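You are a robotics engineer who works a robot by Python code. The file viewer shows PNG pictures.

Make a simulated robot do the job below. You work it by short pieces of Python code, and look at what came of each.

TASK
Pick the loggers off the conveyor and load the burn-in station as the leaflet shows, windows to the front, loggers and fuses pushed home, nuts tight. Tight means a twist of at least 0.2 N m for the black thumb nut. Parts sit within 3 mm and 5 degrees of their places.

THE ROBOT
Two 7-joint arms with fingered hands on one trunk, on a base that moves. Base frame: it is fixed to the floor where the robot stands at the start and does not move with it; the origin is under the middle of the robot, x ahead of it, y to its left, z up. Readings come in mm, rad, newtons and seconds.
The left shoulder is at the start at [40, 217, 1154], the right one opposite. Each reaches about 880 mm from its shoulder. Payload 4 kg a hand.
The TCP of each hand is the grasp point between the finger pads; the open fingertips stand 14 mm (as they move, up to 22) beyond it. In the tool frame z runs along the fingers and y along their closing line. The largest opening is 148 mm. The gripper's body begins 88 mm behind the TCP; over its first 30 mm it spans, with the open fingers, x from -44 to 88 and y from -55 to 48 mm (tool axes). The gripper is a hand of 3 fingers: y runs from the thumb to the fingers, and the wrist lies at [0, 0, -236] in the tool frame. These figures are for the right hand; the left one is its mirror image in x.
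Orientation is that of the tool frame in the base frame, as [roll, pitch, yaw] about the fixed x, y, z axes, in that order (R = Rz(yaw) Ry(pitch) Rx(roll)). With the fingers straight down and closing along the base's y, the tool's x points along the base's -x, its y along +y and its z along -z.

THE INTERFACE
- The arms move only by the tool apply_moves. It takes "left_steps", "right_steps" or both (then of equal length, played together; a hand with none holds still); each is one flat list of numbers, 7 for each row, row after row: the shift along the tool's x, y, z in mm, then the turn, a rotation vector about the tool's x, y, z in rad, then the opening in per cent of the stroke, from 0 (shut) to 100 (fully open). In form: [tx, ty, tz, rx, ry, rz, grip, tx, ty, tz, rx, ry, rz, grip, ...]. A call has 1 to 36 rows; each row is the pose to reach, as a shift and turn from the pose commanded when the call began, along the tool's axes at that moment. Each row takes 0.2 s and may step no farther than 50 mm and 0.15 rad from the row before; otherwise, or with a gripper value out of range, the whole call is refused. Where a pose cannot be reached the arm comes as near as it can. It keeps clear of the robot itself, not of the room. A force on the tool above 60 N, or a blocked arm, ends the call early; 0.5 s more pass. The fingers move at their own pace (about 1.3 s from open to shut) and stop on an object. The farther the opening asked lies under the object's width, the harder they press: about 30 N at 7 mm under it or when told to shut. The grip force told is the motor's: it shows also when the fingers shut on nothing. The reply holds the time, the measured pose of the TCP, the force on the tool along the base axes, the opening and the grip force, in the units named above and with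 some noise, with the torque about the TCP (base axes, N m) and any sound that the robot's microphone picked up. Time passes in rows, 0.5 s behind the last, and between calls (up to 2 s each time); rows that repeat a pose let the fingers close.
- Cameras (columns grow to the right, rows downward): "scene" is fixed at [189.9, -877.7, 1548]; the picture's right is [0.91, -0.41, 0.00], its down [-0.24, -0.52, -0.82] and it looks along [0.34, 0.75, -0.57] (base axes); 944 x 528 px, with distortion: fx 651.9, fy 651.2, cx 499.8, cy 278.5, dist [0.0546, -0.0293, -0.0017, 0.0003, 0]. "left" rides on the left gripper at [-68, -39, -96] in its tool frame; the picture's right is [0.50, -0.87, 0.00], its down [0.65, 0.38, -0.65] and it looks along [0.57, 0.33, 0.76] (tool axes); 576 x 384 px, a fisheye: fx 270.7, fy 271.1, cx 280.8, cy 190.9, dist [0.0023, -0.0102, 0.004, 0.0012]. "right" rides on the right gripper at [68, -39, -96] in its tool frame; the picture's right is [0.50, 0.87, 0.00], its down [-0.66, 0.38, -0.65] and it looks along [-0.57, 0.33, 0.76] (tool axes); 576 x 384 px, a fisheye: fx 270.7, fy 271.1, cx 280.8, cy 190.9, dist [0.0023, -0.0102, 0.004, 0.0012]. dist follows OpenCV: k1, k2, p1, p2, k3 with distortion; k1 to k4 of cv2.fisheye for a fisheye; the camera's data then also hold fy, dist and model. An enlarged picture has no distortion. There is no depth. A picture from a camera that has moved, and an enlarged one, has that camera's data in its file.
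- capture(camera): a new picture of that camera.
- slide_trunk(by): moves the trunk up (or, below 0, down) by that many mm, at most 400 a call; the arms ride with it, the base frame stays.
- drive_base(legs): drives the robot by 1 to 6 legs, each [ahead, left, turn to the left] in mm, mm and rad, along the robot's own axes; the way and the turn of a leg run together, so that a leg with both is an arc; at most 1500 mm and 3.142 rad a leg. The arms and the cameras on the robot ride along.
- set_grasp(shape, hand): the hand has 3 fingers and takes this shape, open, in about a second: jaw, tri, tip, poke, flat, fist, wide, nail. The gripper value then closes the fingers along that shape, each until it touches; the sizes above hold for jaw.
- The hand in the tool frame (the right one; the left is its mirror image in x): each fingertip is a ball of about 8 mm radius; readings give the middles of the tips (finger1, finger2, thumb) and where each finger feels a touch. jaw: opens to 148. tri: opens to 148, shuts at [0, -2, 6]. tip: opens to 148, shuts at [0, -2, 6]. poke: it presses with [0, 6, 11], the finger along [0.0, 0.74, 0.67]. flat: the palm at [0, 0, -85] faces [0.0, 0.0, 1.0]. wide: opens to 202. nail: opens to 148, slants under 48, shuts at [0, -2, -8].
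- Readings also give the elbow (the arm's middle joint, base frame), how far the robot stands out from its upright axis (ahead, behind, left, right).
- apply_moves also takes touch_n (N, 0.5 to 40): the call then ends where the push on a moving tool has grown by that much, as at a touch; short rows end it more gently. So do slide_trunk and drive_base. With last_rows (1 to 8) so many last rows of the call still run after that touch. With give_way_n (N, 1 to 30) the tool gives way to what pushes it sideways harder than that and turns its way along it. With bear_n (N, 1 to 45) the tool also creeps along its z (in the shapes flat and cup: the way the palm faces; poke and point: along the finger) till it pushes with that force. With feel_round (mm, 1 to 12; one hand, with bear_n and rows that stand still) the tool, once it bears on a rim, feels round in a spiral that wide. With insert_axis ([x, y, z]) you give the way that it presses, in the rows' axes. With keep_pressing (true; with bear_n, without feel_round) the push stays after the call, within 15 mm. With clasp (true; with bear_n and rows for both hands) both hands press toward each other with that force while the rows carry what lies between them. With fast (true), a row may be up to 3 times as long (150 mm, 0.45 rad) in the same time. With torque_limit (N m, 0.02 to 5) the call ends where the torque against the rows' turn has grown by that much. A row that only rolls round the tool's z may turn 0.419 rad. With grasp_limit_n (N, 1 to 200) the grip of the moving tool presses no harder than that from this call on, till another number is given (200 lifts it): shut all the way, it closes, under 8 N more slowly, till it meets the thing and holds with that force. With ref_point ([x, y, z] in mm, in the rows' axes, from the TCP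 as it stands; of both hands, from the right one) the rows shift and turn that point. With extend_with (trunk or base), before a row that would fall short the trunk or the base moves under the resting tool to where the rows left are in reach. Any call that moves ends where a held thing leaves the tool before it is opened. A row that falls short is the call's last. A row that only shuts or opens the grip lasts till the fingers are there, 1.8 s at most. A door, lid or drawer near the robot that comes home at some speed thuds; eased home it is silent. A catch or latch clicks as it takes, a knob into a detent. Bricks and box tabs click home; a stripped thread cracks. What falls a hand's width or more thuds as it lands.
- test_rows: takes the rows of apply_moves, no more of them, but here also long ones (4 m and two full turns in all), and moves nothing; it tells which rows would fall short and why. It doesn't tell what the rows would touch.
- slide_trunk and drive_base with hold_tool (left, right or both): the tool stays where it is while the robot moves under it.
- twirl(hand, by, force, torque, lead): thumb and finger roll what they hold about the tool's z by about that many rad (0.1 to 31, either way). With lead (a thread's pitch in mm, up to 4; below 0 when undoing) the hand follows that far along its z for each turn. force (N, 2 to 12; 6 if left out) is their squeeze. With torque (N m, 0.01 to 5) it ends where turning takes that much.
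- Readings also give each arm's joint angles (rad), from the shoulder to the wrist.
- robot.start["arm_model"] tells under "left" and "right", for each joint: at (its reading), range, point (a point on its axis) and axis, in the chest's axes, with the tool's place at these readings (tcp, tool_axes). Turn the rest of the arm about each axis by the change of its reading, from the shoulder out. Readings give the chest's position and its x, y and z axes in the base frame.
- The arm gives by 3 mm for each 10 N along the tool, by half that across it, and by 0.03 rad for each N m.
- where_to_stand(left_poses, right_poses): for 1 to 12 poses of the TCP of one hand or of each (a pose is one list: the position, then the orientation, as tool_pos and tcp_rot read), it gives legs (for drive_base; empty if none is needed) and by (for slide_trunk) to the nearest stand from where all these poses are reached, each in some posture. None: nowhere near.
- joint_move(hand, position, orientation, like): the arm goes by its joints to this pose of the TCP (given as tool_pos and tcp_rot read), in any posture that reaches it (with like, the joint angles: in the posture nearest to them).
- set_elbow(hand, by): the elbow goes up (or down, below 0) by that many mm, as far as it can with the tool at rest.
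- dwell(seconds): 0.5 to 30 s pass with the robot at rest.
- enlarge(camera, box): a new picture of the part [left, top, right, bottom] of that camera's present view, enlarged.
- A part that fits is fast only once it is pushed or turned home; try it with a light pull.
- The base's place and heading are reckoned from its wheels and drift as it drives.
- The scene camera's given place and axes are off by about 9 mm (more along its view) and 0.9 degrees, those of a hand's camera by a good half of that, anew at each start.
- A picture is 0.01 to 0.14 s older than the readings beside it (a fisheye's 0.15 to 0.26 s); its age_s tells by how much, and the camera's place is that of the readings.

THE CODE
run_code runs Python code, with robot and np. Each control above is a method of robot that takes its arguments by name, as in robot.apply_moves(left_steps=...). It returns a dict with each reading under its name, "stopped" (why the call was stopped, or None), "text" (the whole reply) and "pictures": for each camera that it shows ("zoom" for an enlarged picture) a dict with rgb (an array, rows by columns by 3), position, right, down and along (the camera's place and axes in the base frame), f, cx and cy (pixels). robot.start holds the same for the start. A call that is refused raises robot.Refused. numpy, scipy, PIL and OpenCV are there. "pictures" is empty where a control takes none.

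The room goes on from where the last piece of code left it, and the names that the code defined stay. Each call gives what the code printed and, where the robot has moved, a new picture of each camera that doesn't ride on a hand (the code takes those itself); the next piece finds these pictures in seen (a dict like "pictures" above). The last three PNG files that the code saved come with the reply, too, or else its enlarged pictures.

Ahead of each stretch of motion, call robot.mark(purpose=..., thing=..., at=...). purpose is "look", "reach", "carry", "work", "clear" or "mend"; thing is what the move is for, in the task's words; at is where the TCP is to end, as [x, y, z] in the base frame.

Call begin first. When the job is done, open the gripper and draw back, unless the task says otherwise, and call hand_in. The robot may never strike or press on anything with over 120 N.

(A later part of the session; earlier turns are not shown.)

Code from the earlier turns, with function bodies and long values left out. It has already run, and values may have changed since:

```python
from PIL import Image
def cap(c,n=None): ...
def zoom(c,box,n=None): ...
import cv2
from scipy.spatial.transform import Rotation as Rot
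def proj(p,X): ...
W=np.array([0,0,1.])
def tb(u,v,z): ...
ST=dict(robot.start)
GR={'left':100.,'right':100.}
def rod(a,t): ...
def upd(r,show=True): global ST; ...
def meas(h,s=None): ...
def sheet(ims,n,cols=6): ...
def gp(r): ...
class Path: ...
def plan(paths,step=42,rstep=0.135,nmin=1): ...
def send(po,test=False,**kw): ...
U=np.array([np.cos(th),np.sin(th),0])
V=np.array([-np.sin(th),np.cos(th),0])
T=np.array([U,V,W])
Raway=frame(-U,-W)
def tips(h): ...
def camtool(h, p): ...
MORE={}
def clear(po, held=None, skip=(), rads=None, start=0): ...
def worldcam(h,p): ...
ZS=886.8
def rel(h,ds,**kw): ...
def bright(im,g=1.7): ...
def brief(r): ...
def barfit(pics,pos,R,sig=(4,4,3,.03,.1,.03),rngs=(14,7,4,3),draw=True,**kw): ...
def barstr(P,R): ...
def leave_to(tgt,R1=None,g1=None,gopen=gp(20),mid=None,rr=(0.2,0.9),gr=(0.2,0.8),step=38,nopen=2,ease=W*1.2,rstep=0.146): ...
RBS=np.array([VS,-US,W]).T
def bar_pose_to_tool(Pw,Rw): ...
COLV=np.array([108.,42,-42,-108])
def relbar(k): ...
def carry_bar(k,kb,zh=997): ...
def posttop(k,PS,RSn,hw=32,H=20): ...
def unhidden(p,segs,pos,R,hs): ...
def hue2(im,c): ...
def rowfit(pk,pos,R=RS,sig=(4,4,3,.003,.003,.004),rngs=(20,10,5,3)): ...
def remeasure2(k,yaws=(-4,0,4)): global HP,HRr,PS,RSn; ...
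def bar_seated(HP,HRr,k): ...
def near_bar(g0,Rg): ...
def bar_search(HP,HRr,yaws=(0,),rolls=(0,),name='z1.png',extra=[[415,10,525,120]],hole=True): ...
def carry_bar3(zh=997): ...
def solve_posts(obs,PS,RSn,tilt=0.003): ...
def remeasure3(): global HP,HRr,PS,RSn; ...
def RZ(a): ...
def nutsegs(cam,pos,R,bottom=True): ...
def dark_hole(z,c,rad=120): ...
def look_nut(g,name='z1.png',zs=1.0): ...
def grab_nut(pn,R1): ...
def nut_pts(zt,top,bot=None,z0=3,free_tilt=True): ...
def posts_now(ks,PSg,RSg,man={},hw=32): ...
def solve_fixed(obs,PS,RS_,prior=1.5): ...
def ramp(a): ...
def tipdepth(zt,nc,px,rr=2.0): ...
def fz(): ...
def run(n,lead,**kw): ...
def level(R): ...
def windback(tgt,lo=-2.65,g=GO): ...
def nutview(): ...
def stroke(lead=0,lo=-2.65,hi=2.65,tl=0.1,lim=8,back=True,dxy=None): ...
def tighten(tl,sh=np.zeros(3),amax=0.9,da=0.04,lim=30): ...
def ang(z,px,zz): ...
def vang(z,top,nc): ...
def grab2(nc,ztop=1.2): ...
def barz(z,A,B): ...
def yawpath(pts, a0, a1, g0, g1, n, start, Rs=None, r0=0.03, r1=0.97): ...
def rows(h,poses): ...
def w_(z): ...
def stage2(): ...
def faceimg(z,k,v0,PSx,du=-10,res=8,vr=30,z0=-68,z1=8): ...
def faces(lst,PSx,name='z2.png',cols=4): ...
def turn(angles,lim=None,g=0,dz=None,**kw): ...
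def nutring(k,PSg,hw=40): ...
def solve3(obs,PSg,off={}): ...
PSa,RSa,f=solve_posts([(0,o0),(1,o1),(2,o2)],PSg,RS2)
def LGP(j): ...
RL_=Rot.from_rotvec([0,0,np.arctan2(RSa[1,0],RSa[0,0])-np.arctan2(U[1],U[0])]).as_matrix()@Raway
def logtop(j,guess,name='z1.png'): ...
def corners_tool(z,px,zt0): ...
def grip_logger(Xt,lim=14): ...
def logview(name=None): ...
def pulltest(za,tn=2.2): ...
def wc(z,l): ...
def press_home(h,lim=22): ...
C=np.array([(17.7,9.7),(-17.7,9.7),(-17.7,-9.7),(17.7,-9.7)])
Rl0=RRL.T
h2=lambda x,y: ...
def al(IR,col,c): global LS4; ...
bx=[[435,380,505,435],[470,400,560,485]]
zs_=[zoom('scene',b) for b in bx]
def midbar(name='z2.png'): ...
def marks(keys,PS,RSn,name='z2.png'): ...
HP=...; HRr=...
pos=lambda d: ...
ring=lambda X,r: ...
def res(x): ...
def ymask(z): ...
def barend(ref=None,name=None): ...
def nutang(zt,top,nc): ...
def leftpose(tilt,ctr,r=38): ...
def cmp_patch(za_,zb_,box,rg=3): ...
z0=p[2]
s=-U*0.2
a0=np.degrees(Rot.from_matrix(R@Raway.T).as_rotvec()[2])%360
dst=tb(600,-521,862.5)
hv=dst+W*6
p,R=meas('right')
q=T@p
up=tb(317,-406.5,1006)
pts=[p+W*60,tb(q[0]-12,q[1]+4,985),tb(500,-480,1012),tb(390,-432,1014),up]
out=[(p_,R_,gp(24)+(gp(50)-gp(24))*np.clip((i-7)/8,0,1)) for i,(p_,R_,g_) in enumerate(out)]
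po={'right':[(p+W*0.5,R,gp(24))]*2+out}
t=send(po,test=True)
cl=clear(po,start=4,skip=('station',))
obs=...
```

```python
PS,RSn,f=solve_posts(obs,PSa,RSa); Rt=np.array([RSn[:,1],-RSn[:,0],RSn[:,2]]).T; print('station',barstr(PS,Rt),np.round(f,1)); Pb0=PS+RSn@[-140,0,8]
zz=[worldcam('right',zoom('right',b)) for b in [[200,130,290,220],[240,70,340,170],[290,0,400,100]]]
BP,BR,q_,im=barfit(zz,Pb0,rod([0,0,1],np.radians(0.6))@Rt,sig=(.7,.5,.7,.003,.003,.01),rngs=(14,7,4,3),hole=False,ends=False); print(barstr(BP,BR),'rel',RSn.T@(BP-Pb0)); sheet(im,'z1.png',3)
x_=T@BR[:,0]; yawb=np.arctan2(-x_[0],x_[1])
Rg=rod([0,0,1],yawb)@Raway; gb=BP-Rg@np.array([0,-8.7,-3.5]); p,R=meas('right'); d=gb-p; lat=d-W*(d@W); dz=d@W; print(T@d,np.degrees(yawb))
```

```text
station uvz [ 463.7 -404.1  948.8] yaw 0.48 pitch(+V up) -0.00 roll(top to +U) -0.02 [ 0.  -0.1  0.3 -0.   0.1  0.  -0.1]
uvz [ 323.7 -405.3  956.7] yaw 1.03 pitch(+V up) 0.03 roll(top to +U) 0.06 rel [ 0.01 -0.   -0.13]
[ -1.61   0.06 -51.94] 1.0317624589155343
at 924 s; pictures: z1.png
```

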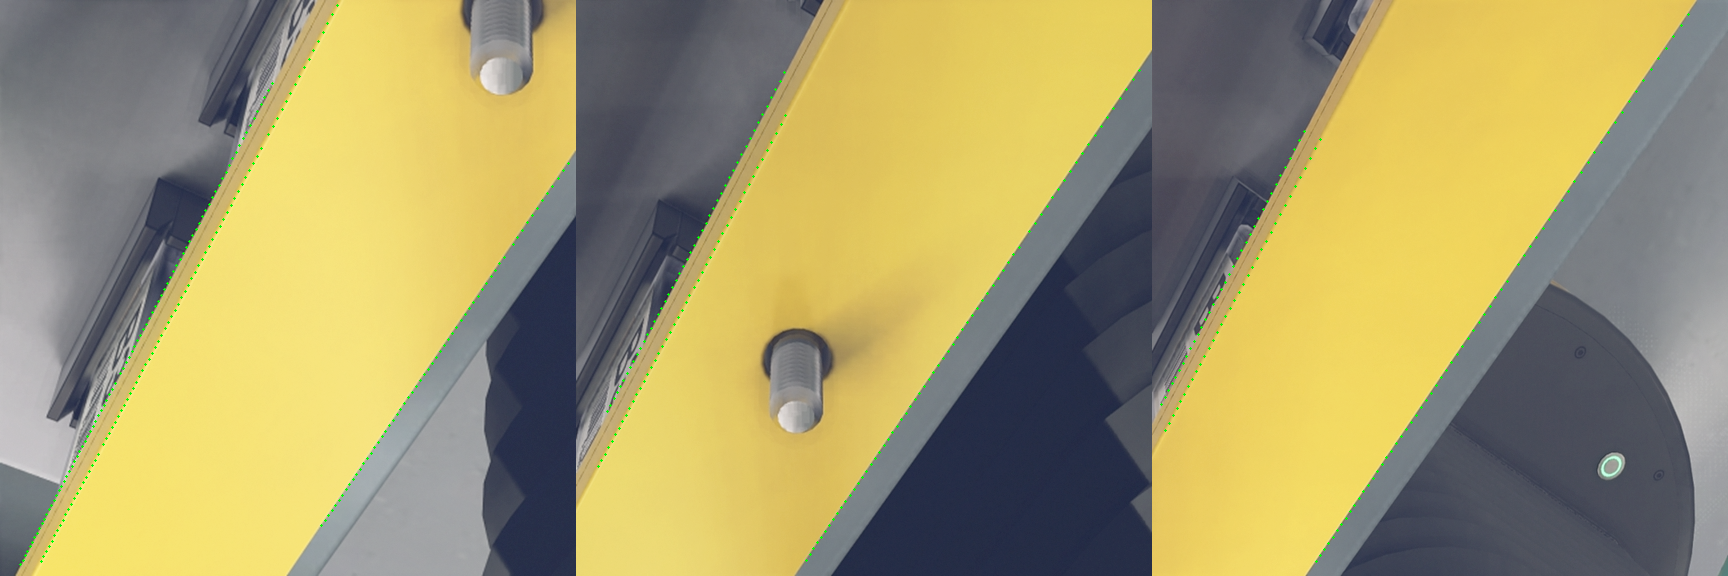

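```python
g=gp(36)
po={'right':[(p+lat*a+W*dz*b,Rg,g) for a,b in((.2,.02),(.5,.08),(.8,.18),(1,.35),(1,.58),(1,.8),(1,.95),(1,1),(1,1))]}
r=send(po,touch_n=5); tips('right')
if not r['stopped']:
    cap('right'); z=camtool('right',zoom('right',[235,150,315,230])); p,R=meas('right'); im=bright(z['rgb'],1.3).copy()
    for x,y in proj(z,np.array([[0,-8.7,-15.5],[0,-8.7,-3.5]])): cv2.circle(im,(int(x),int(y)),3,(255,0,255),-1)
    Image.fromarray(im).save('z1.png')
```

```text
t=927.3 stopped=None
 L [ 381.  -110.8 1110.3] F=[-0.5  0.3 -0.6] open=59.1 gf=0.1 margin=0.38
 R [ 313.3 -405.6  953.6] F=[0.2 0.4 0.2] open=55.1 gf=0.1 margin=0.11
right tips [[31.0, 17.7, 5.9], [-30.9, 18.0, 5.7], [-0.3, -35.9, 6.5]] {'right_touch': [[11.2, 6.9, 5.8], [-11.4, 7.0, 4.3], [-1.1, -11.0, 4.8]]}
at 927 s; pictures: scene, z1.png
```

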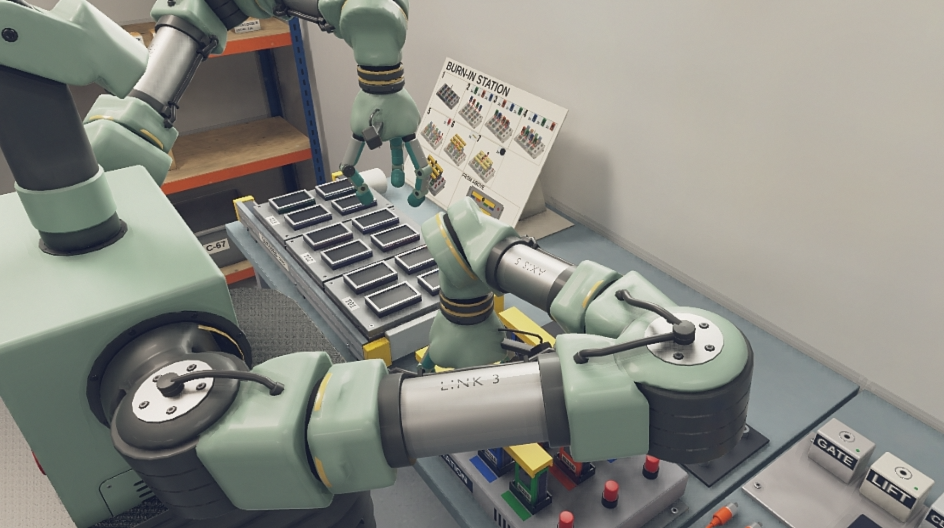

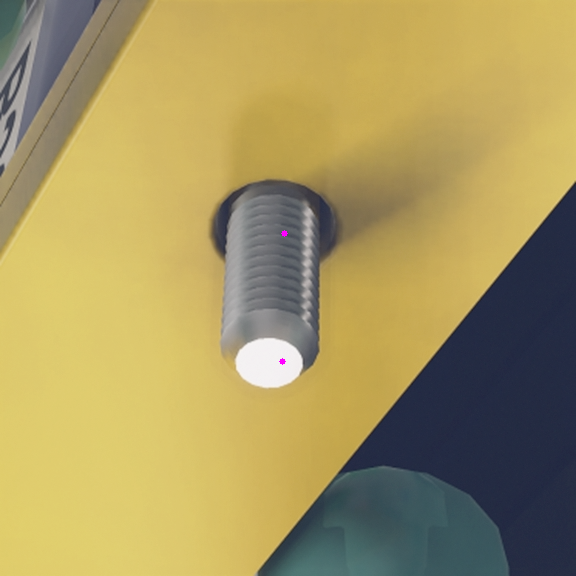

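```python
r=rel('right',[(np.zeros(3),0)]*3,grasp_limit_n=7.5); tips('right'); print(ST['right_ft_torque']); barend()
if 'heard' not in r['text']:
    r=rel('right',[(W*h_,0) for h_ in (1,3,6,10,15,20,26,32)],touch_n=4,grasp_limit_n=9.5); tips('right')
    cap('right'); HP,HRr=bar_search(HP,HRr,yaws=(-2,0,2))
```

```text
t=929.2 stopped=None
 L [ 381.2 -110.7 1110.2] F=[ 0.2  0.2 -0.2] open=59.1 gf=0.0 margin=0.38
 R [ 313.6 -405.3  953.3] F=[0.  0.2 0.6] open=34.4 gf=7.8 margin=0.11
  >> left_mean force: [-0.1, 0.11, -0.06]
  >> right_mean force: [0.23, -0.03, 0.16]
right tips [[14.5, 10.2, 5.2], [-14.5, 10.3, 4.0], [0.4, -29.8, 6.1]] {'right_touch': [[14.3, 4.8, 5.2], [-15.6, 3.8, 4.2], [0.5, -24.4, 6.0]]}
[0.04, -0.01, 0.03]
bar end shift px [-16.23 -14.48] = -2.05 mm in u rms 0.028
t=931.4 stopped=None
 L [ 381.  -110.8 1110.2] F=[-0.3  0.5  0.4] open=59.1 gf=0.0 margin=0.38
 R [ 315.  -405.3  986.2] F=[ 0.3  0.5 -1.5] open=32.3 gf=9.9 margin=0.13
right tips [[9.4, 9.0, 3.8], [-12.3, 8.5, 3.2], [0.8, -30.6, 5.3]] {'right_touch': [[10.1, 3.4, 5.1], [-12.6, 3.0, 3.9], [0.6, -24.5, 6.0]]}
in tool [ -0.61 -10.89  -5.06] | world uvz [ 325.9 -404.6  991.3] yaw -0.51 pitch(+V up) 0.78 roll(top to +U) 3.47 [92, 92, 92]
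at 931 s; pictures: scene, z1.png
```

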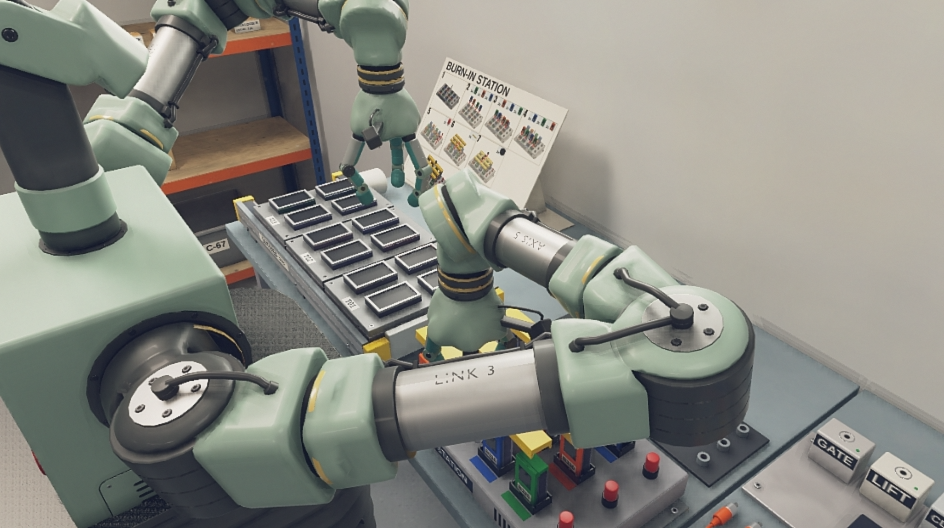

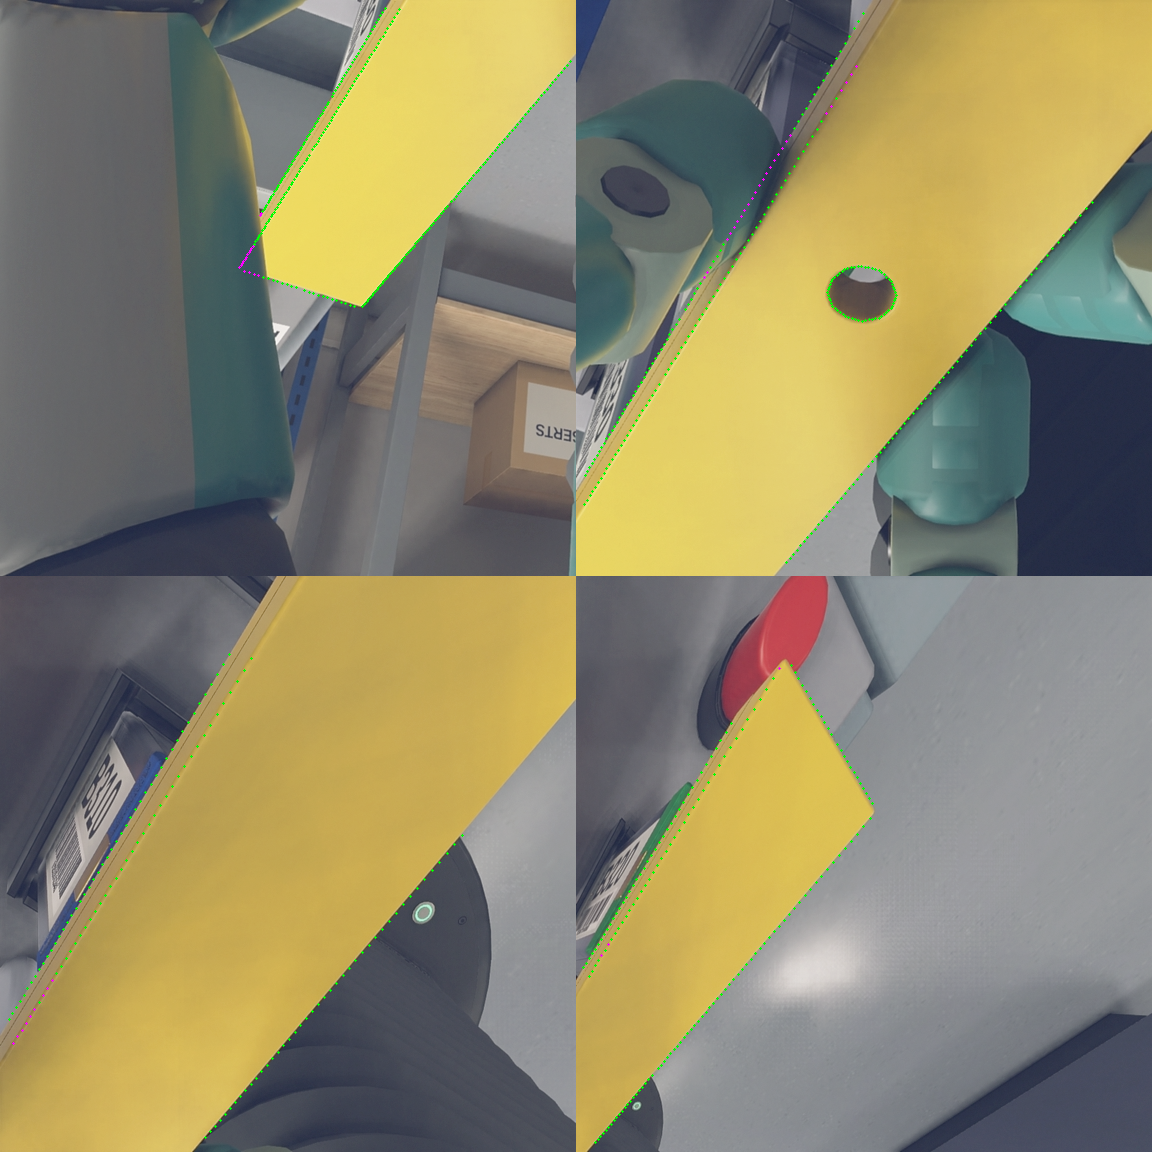

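```python
Pt=tb(605,-364.5,870.6); tg,R1=bar_pose_to_tool(Pt,RBS); p,R=meas('right'); q=T@p; qt=T@tg; dzt=qt[2]-870.6
pts=[p+W*16+U*20,tb(400,-400,1012+dzt),tb(500,-384,1012+dzt),tb(qt[0]-4,qt[1]-2,996+dzt),tg+W*70,tg+W*8]
po=plan([Path('right',pts,R1,0,rr=(0.1,0.8))],step=40); po['right'].append(po['right'][-1])
print([tuple(int(round(y)) for y in T@x[0]) for x in po['right']])
cl=clear(po,held=('right',HP,HRr,(125,14.5,6.5),(0,0,-6.5)),start=1,skip=('station',)); t=send(po,test=True); print(t)
if t.startswith('every') and cl>5:
    robot.mark(purpose='mend',thing='front clamp bar, back to the tray for a while',at=list(tg))
    r=send(po); tips('right'); cap('right'); HP,HRr=bar_search(HP,HRr)
```

```text
[(324, -405, 992), (344, -404, 1001), (378, -402, 1005), (415, -397, 1006), (453, -392, 1006), (491, -385, 1005), (528, -379, 1001), (565, -372, 993), (591, -367, 969), (594, -366, 931), (594, -366, 902), (594, -365, 882), (594, -365, 873), (594, -365, 873)]
clearance [(7.7, 'r:post0', 1), (10.1, 'r:table', 12), (12.9, 'r:pn1', 1), (13.8, 'r:post1', 2), (14.2, 'held:post0', 1)] rows 14
every row is in reach
t=934.6 stopped=None
 L [ 381.1 -110.2 1110.2] F=[-0.5  0.1 -0.3] open=59.1 gf=0.0 margin=0.38
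 R [ 592.8 -363.8  872.6] F=[ 0.2 -0.9 -1.5] open=32.7 gf=9.3 margin=0.71
right tips [[9.8, 10.0, 4.0], [-10.9, 9.3, 3.3], [0.8, -30.6, 5.3]] {'right_touch': [[8.6, 3.6, 3.9], [-10.8, 3.5, 2.5], [-0.4, -25.6, 6.3]]}
in tool [ -0.85 -11.52  -5.2 ] | world uvz [ 603.9 -362.4  878.5] yaw 0.31 pitch(+V up) 0.23 roll(top to +U) 1.30 [92]
at 935 s; pictures: scene, z1.png
```

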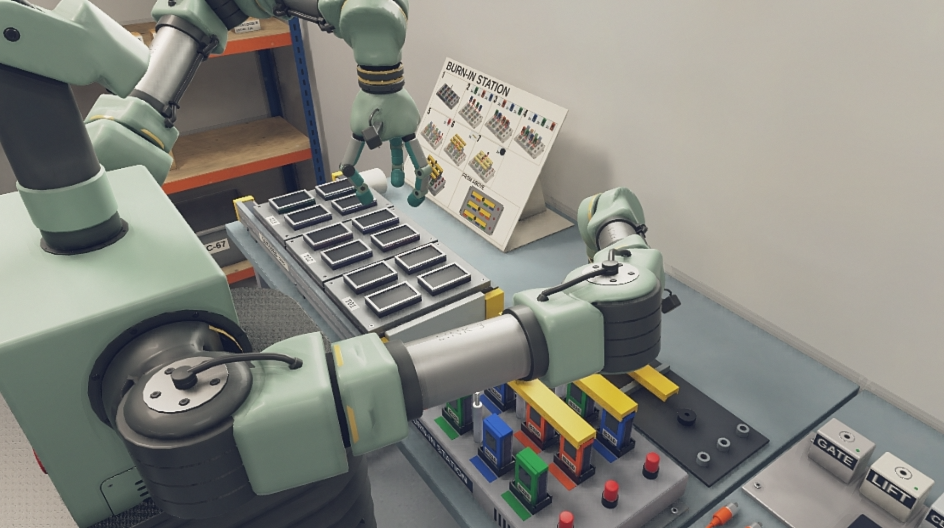

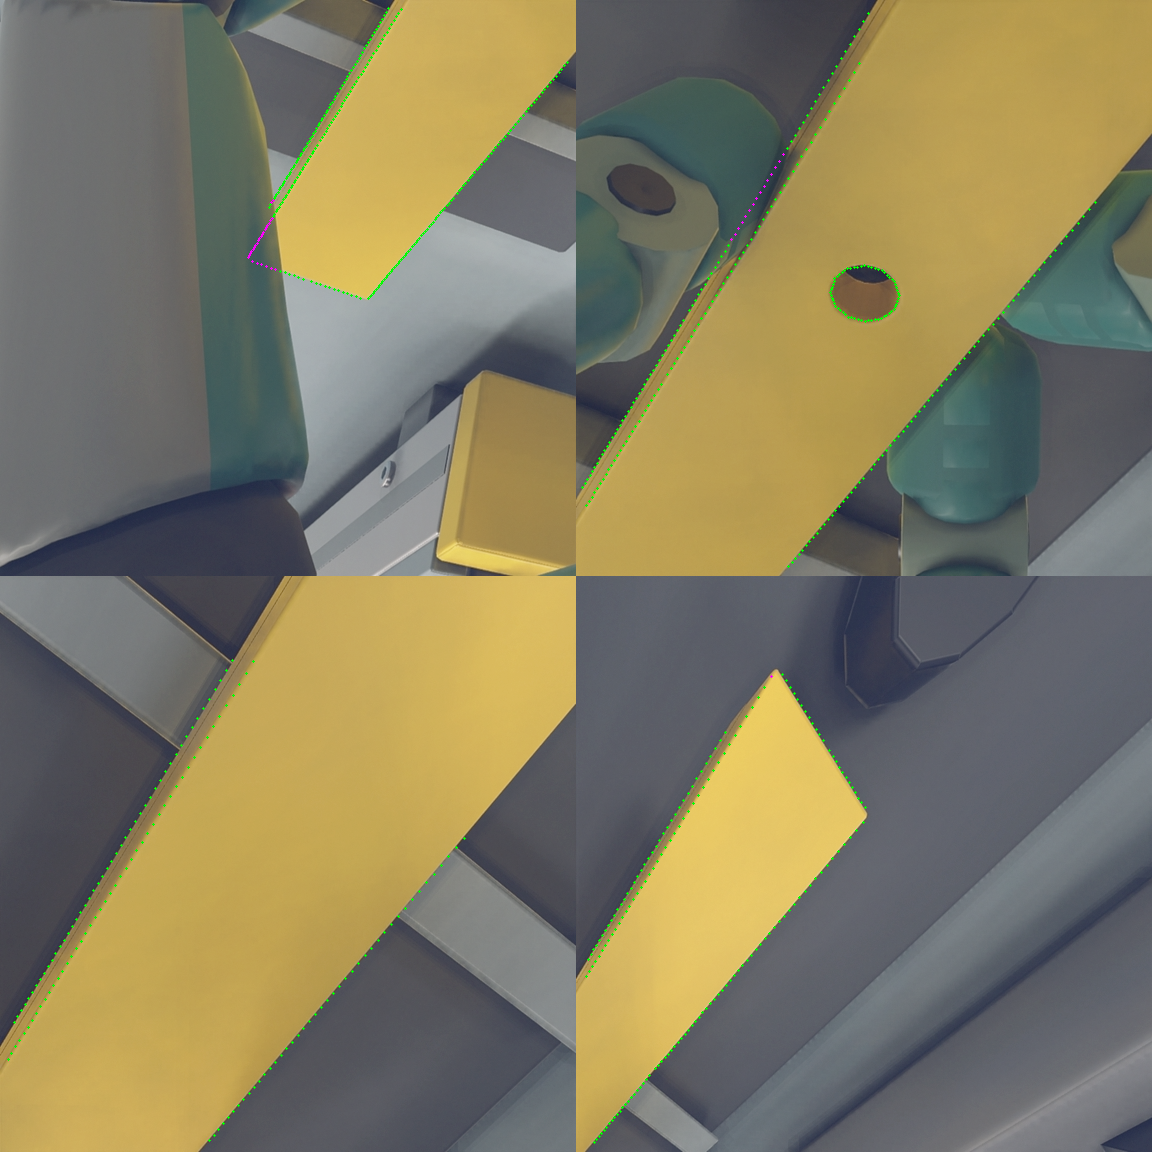

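```python
r=rel('right',[(-W*x,0) for x in (2.5,5,7,8.5,9.7)],touch_n=2.5); p,R=meas('right'); BARX=(p+R@HP,R@HRr); print(barstr(*BARX)); MORE['bar0']=(BARX[0]-W*6.5,(14.5,125,6.5))
cap('scene'); zn=[zoom('scene',b) for b in bx]
print('01 label',cmp_patch(zs_[0],zn[0],(262,262,368,420)),'11 label',cmp_patch(zs_[0],zn[0],(664,60,772,200)))
print('02 label',cmp_patch(zs_[1],zn[1],(283,288,362,402)),'02 top',cmp_patch(zs_[1],zn[1],(270,75,465,245)))
print('03 top',cmp_patch(zs_[1],zn[1],(475,285,685,480)))
print('13 label',cmp_patch(zs_[1],zn[1],(758,335,848,448)),'12 label',cmp_patch(zs_[1],zn[1],(552,135,632,240)),'22 label',cmp_patch(zs_[1],zn[1],(798,5,882,90)))
sheet([bright(z['rgb'],1.3) for z in zn],'z2.png',1)
```

```text
t=936.2 stopped=stopped in row 5 (right hand): the force on the tool changed by as much as was asked; the commanded pose now lies on the row's line, as far along as the tool got
 L [ 381.4 -110.3 1110. ] F=[-0.5  0.3  0.9] open=59.1 gf=0.0 margin=0.38
 R [ 594.2 -363.7  864.6] F=[ 0.4 -1.2  0.5] open=33.2 gf=9.7 margin=0.71
uvz [ 605.4 -362.3  870.5] yaw 0.20 pitch(+V up) 0.18 roll(top to +U) 1.24
01 label (array([-0., -0.]), 0.02) 11 label (array([0.1, 0.2]), 0.32)
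02 label (array([-0., -0.]), 0.02) 02 top (array([-0., -0.]), 0.04)
03 top (array([-0.2,  0.6]), 0.1)
13 label (array([-0., -0.]), 0.02) 12 label (array([-0., -0.]), 0.02) 22 label (array([-0., -0.]), 0.02)
at 936 s; pictures: scene, z2.png
```

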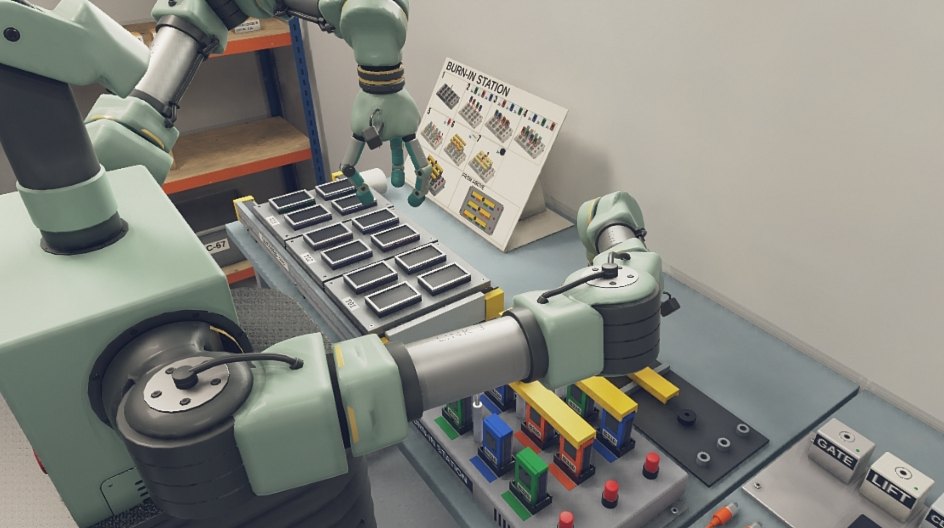

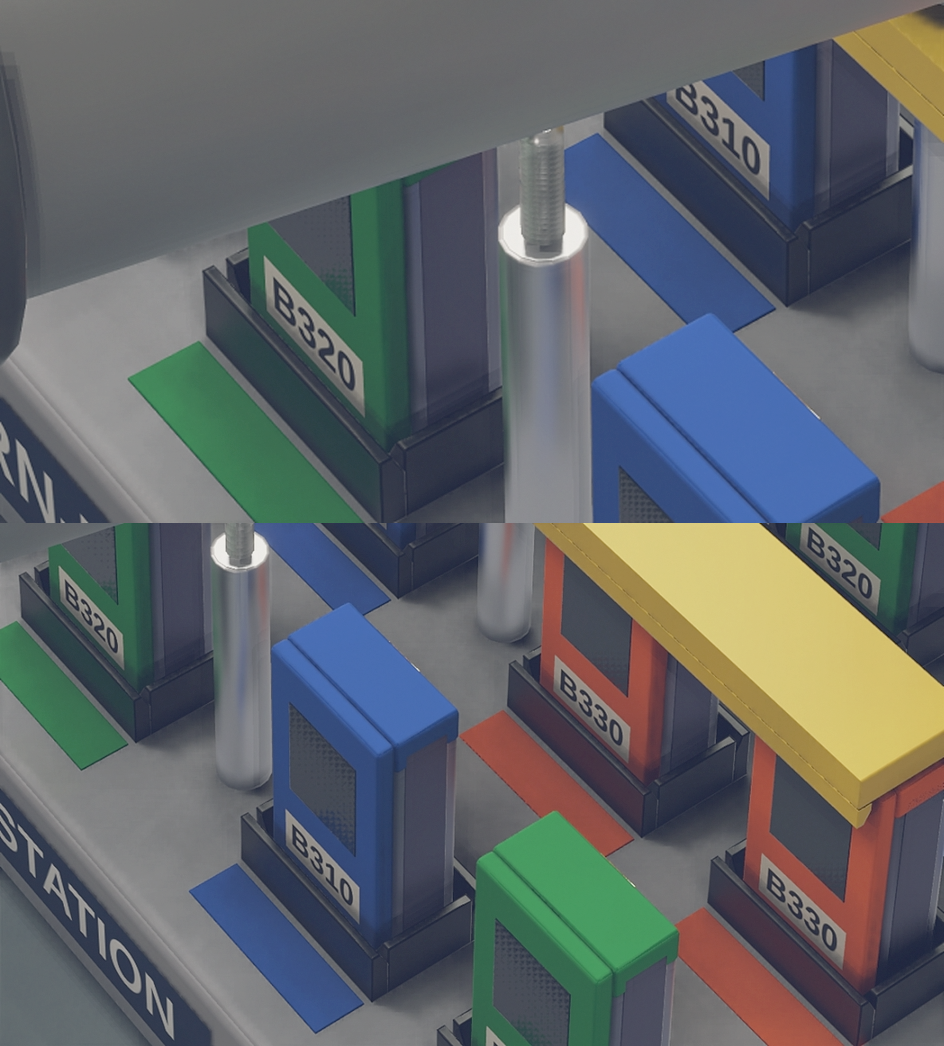

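```python
hov=LGP(0)-RL_@np.array([0,-9,0])+W*25
p,R=meas('right'); q=T@p; qh=T@hov
po=leave_to(hov,RL_,gp(31),gopen=gp(37),mid=[p+W*70,tb(q[0]-15,q[1]+4,995),tb(480,-335,1008),tb(370,-305,1004),tb(qh[0]+6,qh[1],992),hov],ease=W*0.3,nopen=2,step=44)
po['right'].append(po['right'][-1])
t=send(po,test=True); print(t); cl=clear(po,start=4,skip=('station',))
def hoverlook(j):
    cap('right'); z=camtool('right',zoom('right',[215,85,345,215])); im=bright(z['rgb'],1.4).copy()
    p,R=meas('right'); Xt0=R.T@(LGP(j)-p); print(Xt0)
    px=proj(z,np.c_[C+Xt0[:2],np.full(4,Xt0[2])]); print(px)
    for x,y in px: cv2.circle(im,(int(x),int(y)),3,(255,0,255),-1)
    Image.fromarray(im).save('z1.png'); return z,Xt0
if t.startswith('every') and cl>8:
    robot.mark(purpose='mend',thing='orange logger, front row left end',at=list(hov))
    r=send(po); z,Xt0=hoverlook(0)
```

```text
[(594, -364, 865), (594, -364, 865), (594, -364, 877), (594, -363, 904), (590, -363, 945), (576, -359, 984), (538, -349, 1000), (497, -339, 1005), (455, -328, 1006), (414, -317, 1006), (372, -307, 1002), (338, -301, 996), (319, -299, 984), (314, -299, 975)]
every row is in reach
clearance [(10.8, 'r:L00', 14), (22.4, 'r:sb1', 12), (22.7, 'r:L01', 14), (26.3, 'r:pn2', 7), (30.0, 'r:sb2', 7)] rows 15
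t=940.4 stopped=None
 L [ 381.3 -110.3 1110.1] F=[-0.2  0.4 -0.7] open=59.1 gf=0.1 margin=0.38
 R [ 314.  -299.8  974. ] F=[-0.2 -0.3  0.9] open=47.9 gf=0.1 margin=0.26
[-1.12 -8.56 24.25]
[[402.73 234.88]
 [264.63 429.98]
 [139.4  375.01]
 [265.1  162.11]]
at 940 s; pictures: scene, z1.png
```

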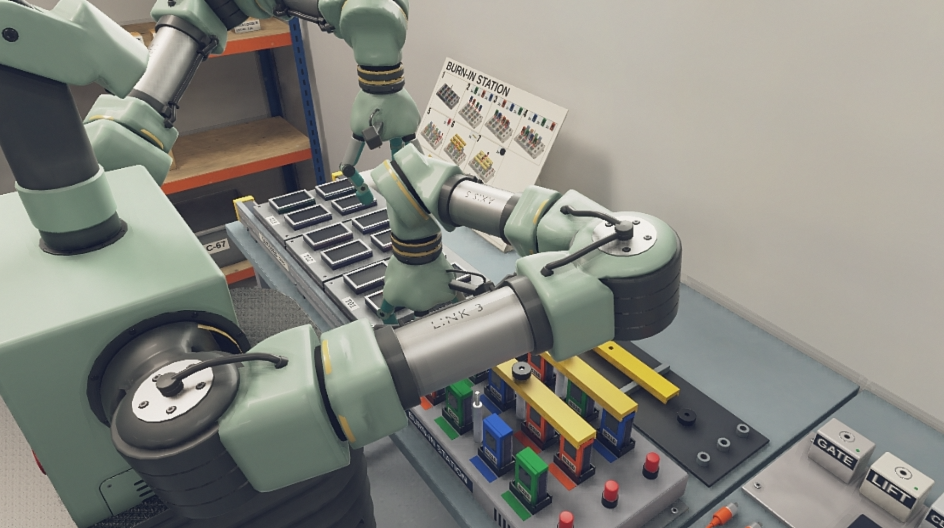

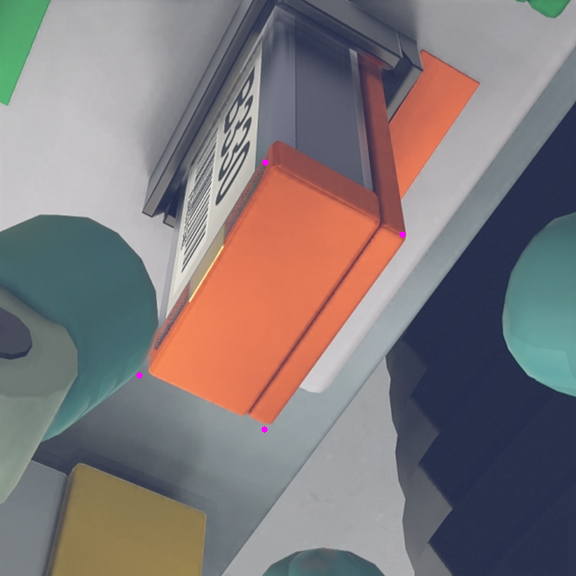

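```python
cap('scene'); RB=[[435,365,505,440],[470,400,560,485],[485,440,565,515],[540,410,620,490],[585,395,655,465]]; REF=[zoom('scene',b) for b in RB]
Xt=corners_tool(z,[(405,237),(271,426),(149,372),(271,165)],24.5)
r=grip_logger(Xt,lim=16); z0=meas('right')[0][2]
r=rel('right',[(W*h_,0) for h_ in (0.5,2,4,5.7)],touch_n=4,grasp_limit_n=22); tips('right'); print('rose',meas('right')[0][2]-z0)
c=PSa+RSa@[-140,COLV[0],0]; c[2]=ZS
IR,zw=al((np.array([0,-9,-7.5])-Rl0@[32,0,-10],Rl0),'o',c)
```

```text
top in tool [-1.92 -7.24 26.21] yaw -0.13319261597914542 [ 0.7 -0.8 -0.2  0.8 -0.7  0.8  0.2 -0.3  1.7]
t=943.6 stopped=None
 L [ 381.2 -110.1 1110.1] F=[-0.5 -0.1  0.1] open=59.1 gf=0.0 margin=0.38
 R [ 309.5 -298.4  942. ] F=[ 2.1 -0.2 -0.1] open=27.1 gf=16.3 margin=0.24
  >> left_mean force: [0.08, -0.05, -0.06]
  >> right_mean force: [0.68, 0.04, -0.19]
right tips [[10.3, 10.0, 2.0], [-10.8, 9.6, 3.2], [0.4, -21.9, 4.5]] {'right_touch': [[10.9, 4.2, 2.0], [-11.3, 3.7, 2.0], [0.3, -16.8, 6.2]]}
t=945.1 stopped=None
 L [ 381.2 -110.1 1110.1] F=[0.6 0.5 0.6] open=59.1 gf=0.2 margin=0.38
 R [ 311.2 -298.3  949. ] F=[ 1.7 -0.8 -1.5] open=26.4 gf=21.9 margin=0.24
right tips [[10.3, 6.8, 3.9], [-9.8, 8.5, 3.5], [-0.3, -21.6, 6.4]] {'right_touch': [[10.5, 2.7, 2.1], [-10.2, 2.5, 2.0], [0.6, -17.5, 5.1]]}
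rose 7.0
in right hand [ 0.2   1.37 21.66] rot [ 54.78  14.72 -16.07] 91/0.6 32/-1.5 100/0.1 100/0.1 87/0.5 91/0.2 100/0.2 lid end [-34.6  49.6]
bottom minus socket floor [-0.67 -0.08  9.21] top [-4.66  0.7  73.08]
at 945 s; pictures: scene, z1.png
```

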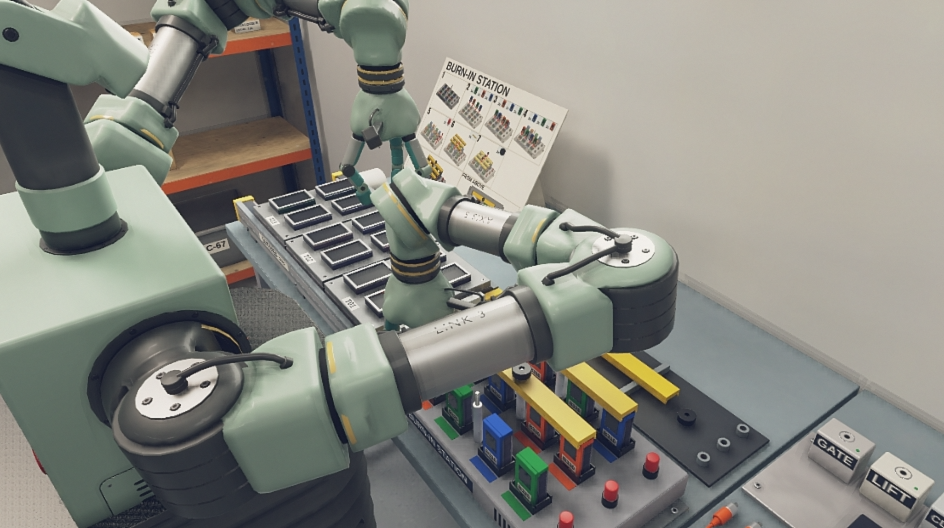

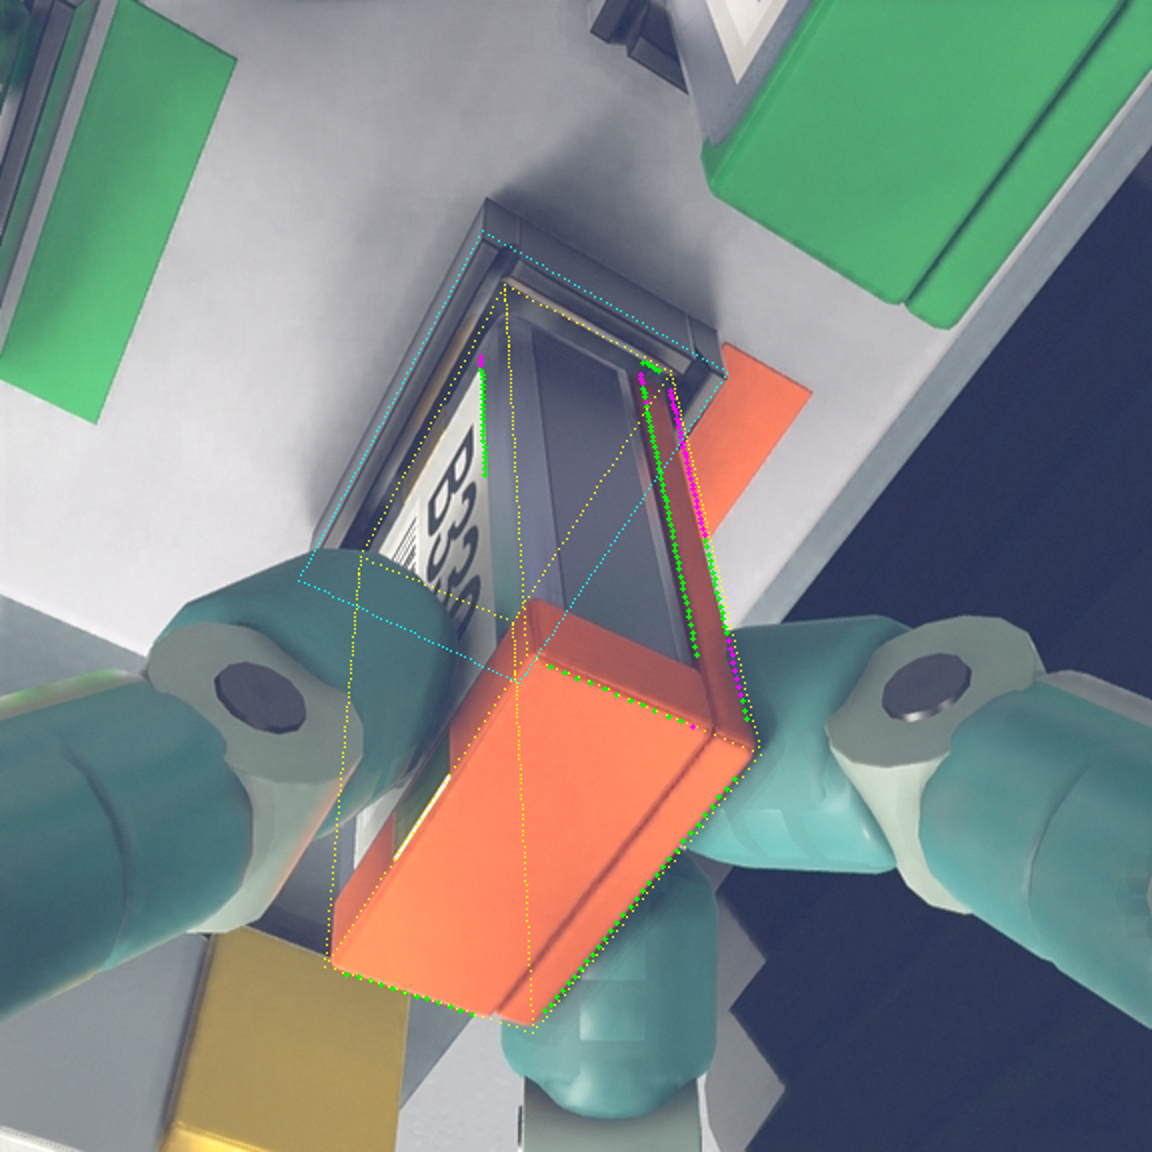

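```python
p,R=meas('right'); R1=R@rod([1,0,0],-0.02); s=U*3.2-V*0.5
print(T@(R1@(IR[1]@[1,0,0])),T@(R@(IR[1]@[1,0,0])))
r=send({'right':[(p+s*0.6-W*0.7,R1,0),(p+s-W*2,R1,0),(p+s-W*3.5,R1,0),(p+s-W*3.5,R1,0)]},touch_n=7); tips('right')
IR,zw=al(IR,'o',c)
```

```text
[-0.04  0.01  1.  ] [-0.06  0.01  1.  ]
t=946.0 stopped=None
 L [ 381.1 -110.1 1110.2] F=[0.9 0.3 0.3] open=59.1 gf=0.1 margin=0.38
 R [ 314.8 -298.2  945.3] F=[-0.2 -0.8  0.4] open=26.7 gf=22.4 margin=0.27
right tips [[10.2, 7.1, 2.3], [-10.2, 6.8, 1.7], [0.2, -22.3, 5.9]] {'right_touch': [[9.5, 1.9, 3.1], [-9.0, 1.7, 3.2], [-0.2, -18.0, 6.1]]}
in right hand [-3.16  3.59 23.72] rot [ -4.65 -28.85   2.05] 100/-0.4 58/-0.4 100/-0.1 100/-0.2 0/-3.8 100/-0.4 100/-0.1 lid end [-23.6  14. ]
bottom minus socket floor [-2.59  4.66  2.66] top [-1.16  2.56 66.61]
at 946 s; pictures: scene, z1.png
```

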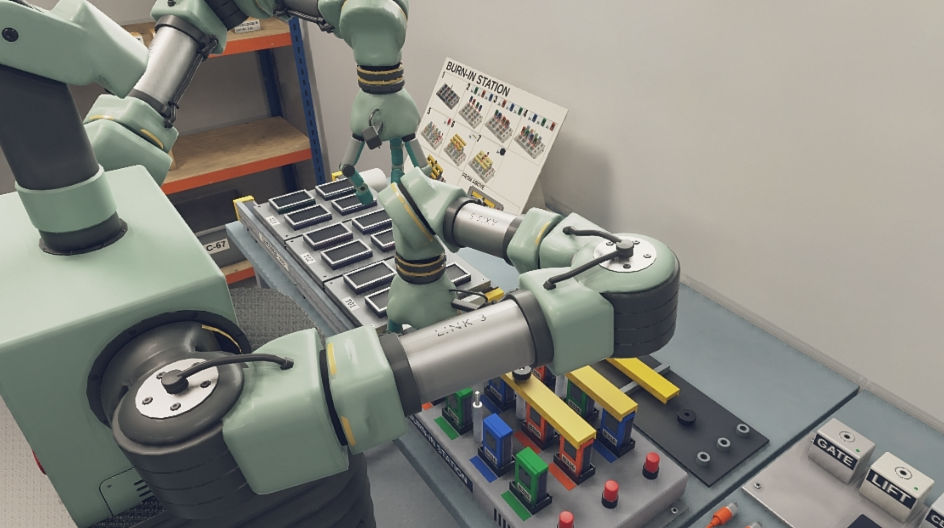

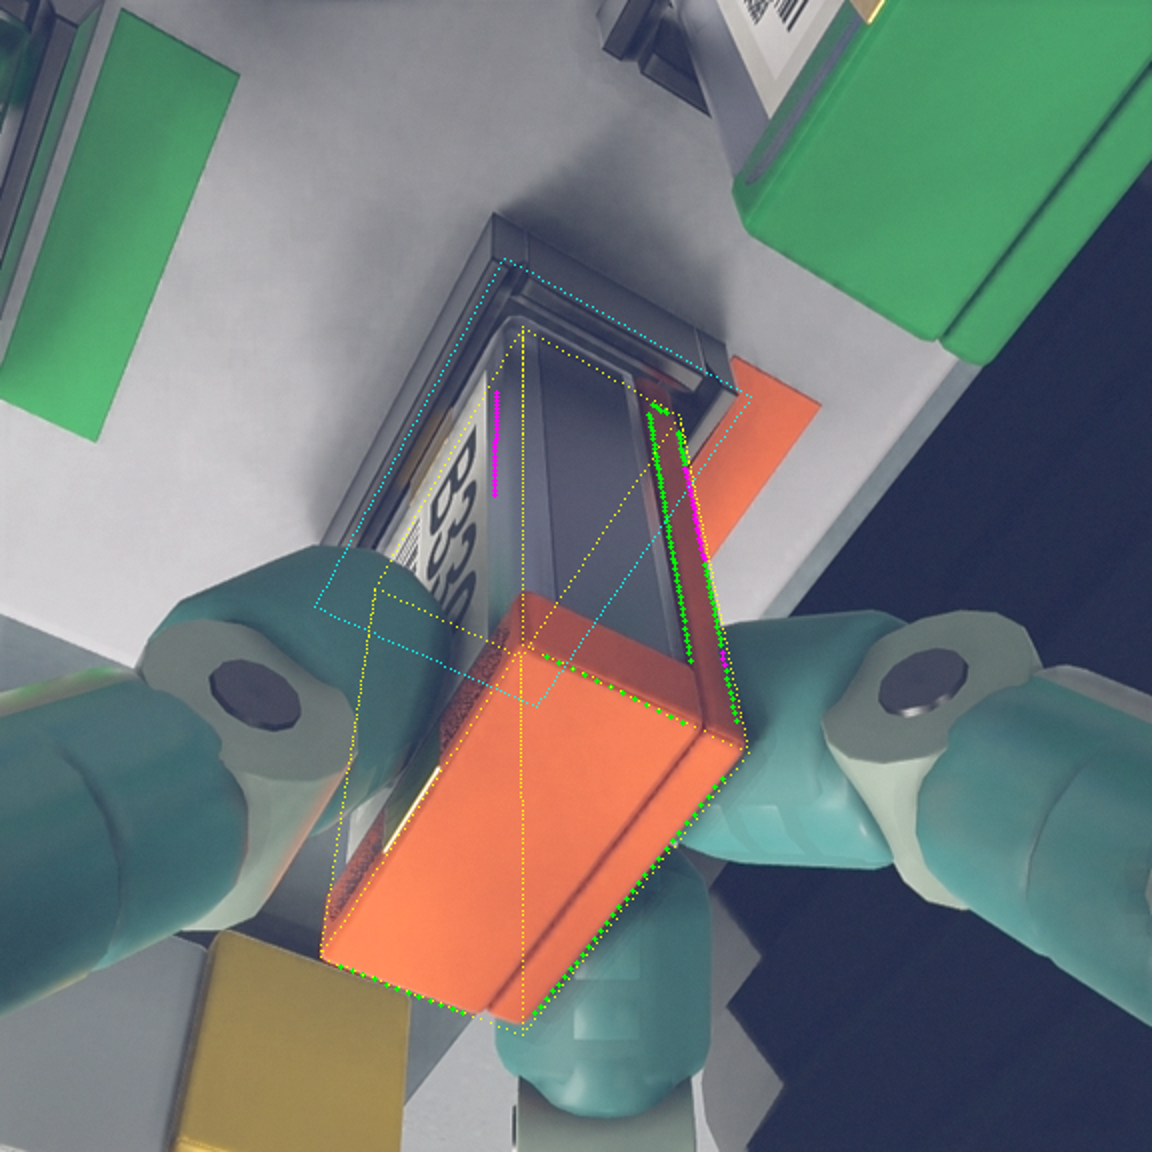

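```python
h=4.2; s=U*0.4
r=rel('right',[(s-W*x,0) for x in(h*.45,h,h+2.2,h+4.4,h+6.2,h+7.5)],touch_n=22); tips('right'); print(ST['right_ft_torque']); zb=logview('z1.png')
```

```text
t=947.6 stopped=None
 L [ 380.2 -109.4 1109.5] F=[ 0.2  0.1 -0.3] open=59.1 gf=0.0 margin=0.38
 R [ 313.6 -297.9  939.2] F=[ 0.7 -1.2 12. ] open=27.7 gf=22.0 margin=0.27
  >> heard: snap
right tips [[10.2, 7.1, 2.3], [-10.2, 6.8, 1.7], [-0.5, -23.1, 5.1]] {'right_touch': [[10.1, 2.0, 4.0], [-10.0, 2.0, 3.7], [-0.4, -18.0, 5.0]]}
[-0.01, -0.02, -0.01]
at 948 s; pictures: scene, z1.png
```

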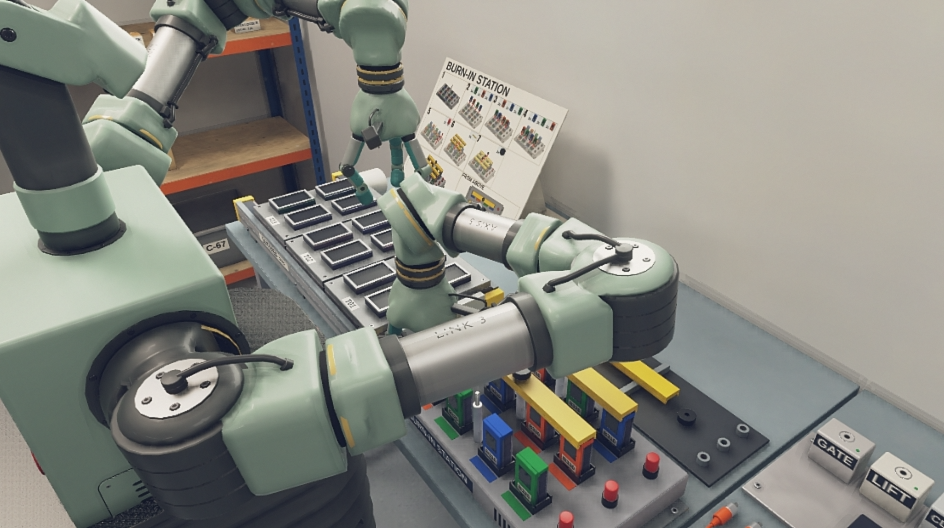

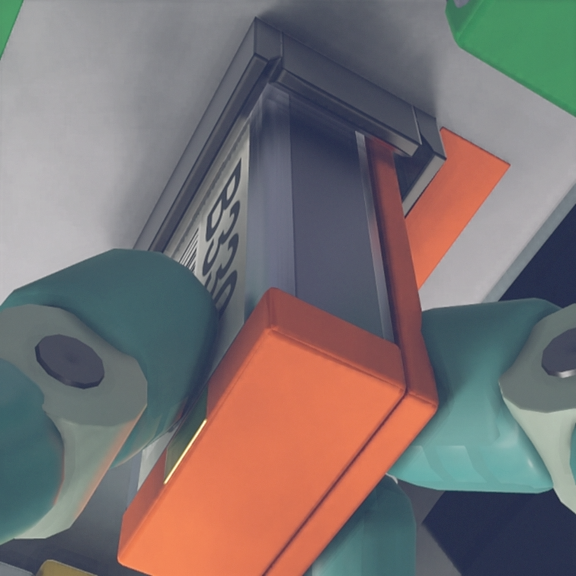

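```python
r=rel('right',[(W*3,0),(W*5.5,0),(W*6.6,0),(W*6.6,0)])
if 'heard' not in r['text']:
    hov=LGP(3)-RL_@np.array([0,-9,0])+W*25+U*1.0
    q=T@meas('right')[0]; qh=T@hov
    po=leave_to(hov,RL_,gp(31),gopen=gp(31),mid=[tb(q[0],q[1],975),tb(q[0],q[1]-25,992),tb(qh[0],-406,994),tb(qh[0],qh[1]+20,990),hov],ease=-W*0.5,nopen=2)
    po['right'].append(po['right'][-1])
    t=send(po,test=True); print(t)
    if t.startswith('every'):
        robot.mark(purpose='mend',thing='green logger, front row right end',at=list(hov))
        r=send(po); z,Xt0=hoverlook(3)
```

```text
t=948.5 stopped=None
 L [ 380.7 -109.5 1109.4] F=[ 0.5 -0.  -0.3] open=59.1 gf=0.1 margin=0.38
 R [ 313.9 -298.3  940.6] F=[ 0.7  0.1 -0.2] open=27.2 gf=21.3 margin=0.27
[(314, -298, 940), (314, -298, 940), (314, -299, 952), (314, -306, 979), (314, -339, 991), (315, -375, 993), (315, -411, 993), (315, -447, 992), (315, -482, 988), (315, -505, 981), (315, -515, 975)]
every row is in reach
t=952.7 stopped=None
 L [ 381.5 -109.9 1110.7] F=[-0.8  0.3  0.6] open=59.1 gf=0.1 margin=0.38
 R [ 315.5 -516.4  974.9] F=[ 0.5 -0.4 -0.9] open=46.5 gf=0.1 margin=0.12
[-1.76 -8.07 25.03]
[[402.7  237.54]
 [265.57 430.94]
 [141.3  376.41]
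 [266.23 165.51]]
at 953 s; pictures: scene, z1.png
```

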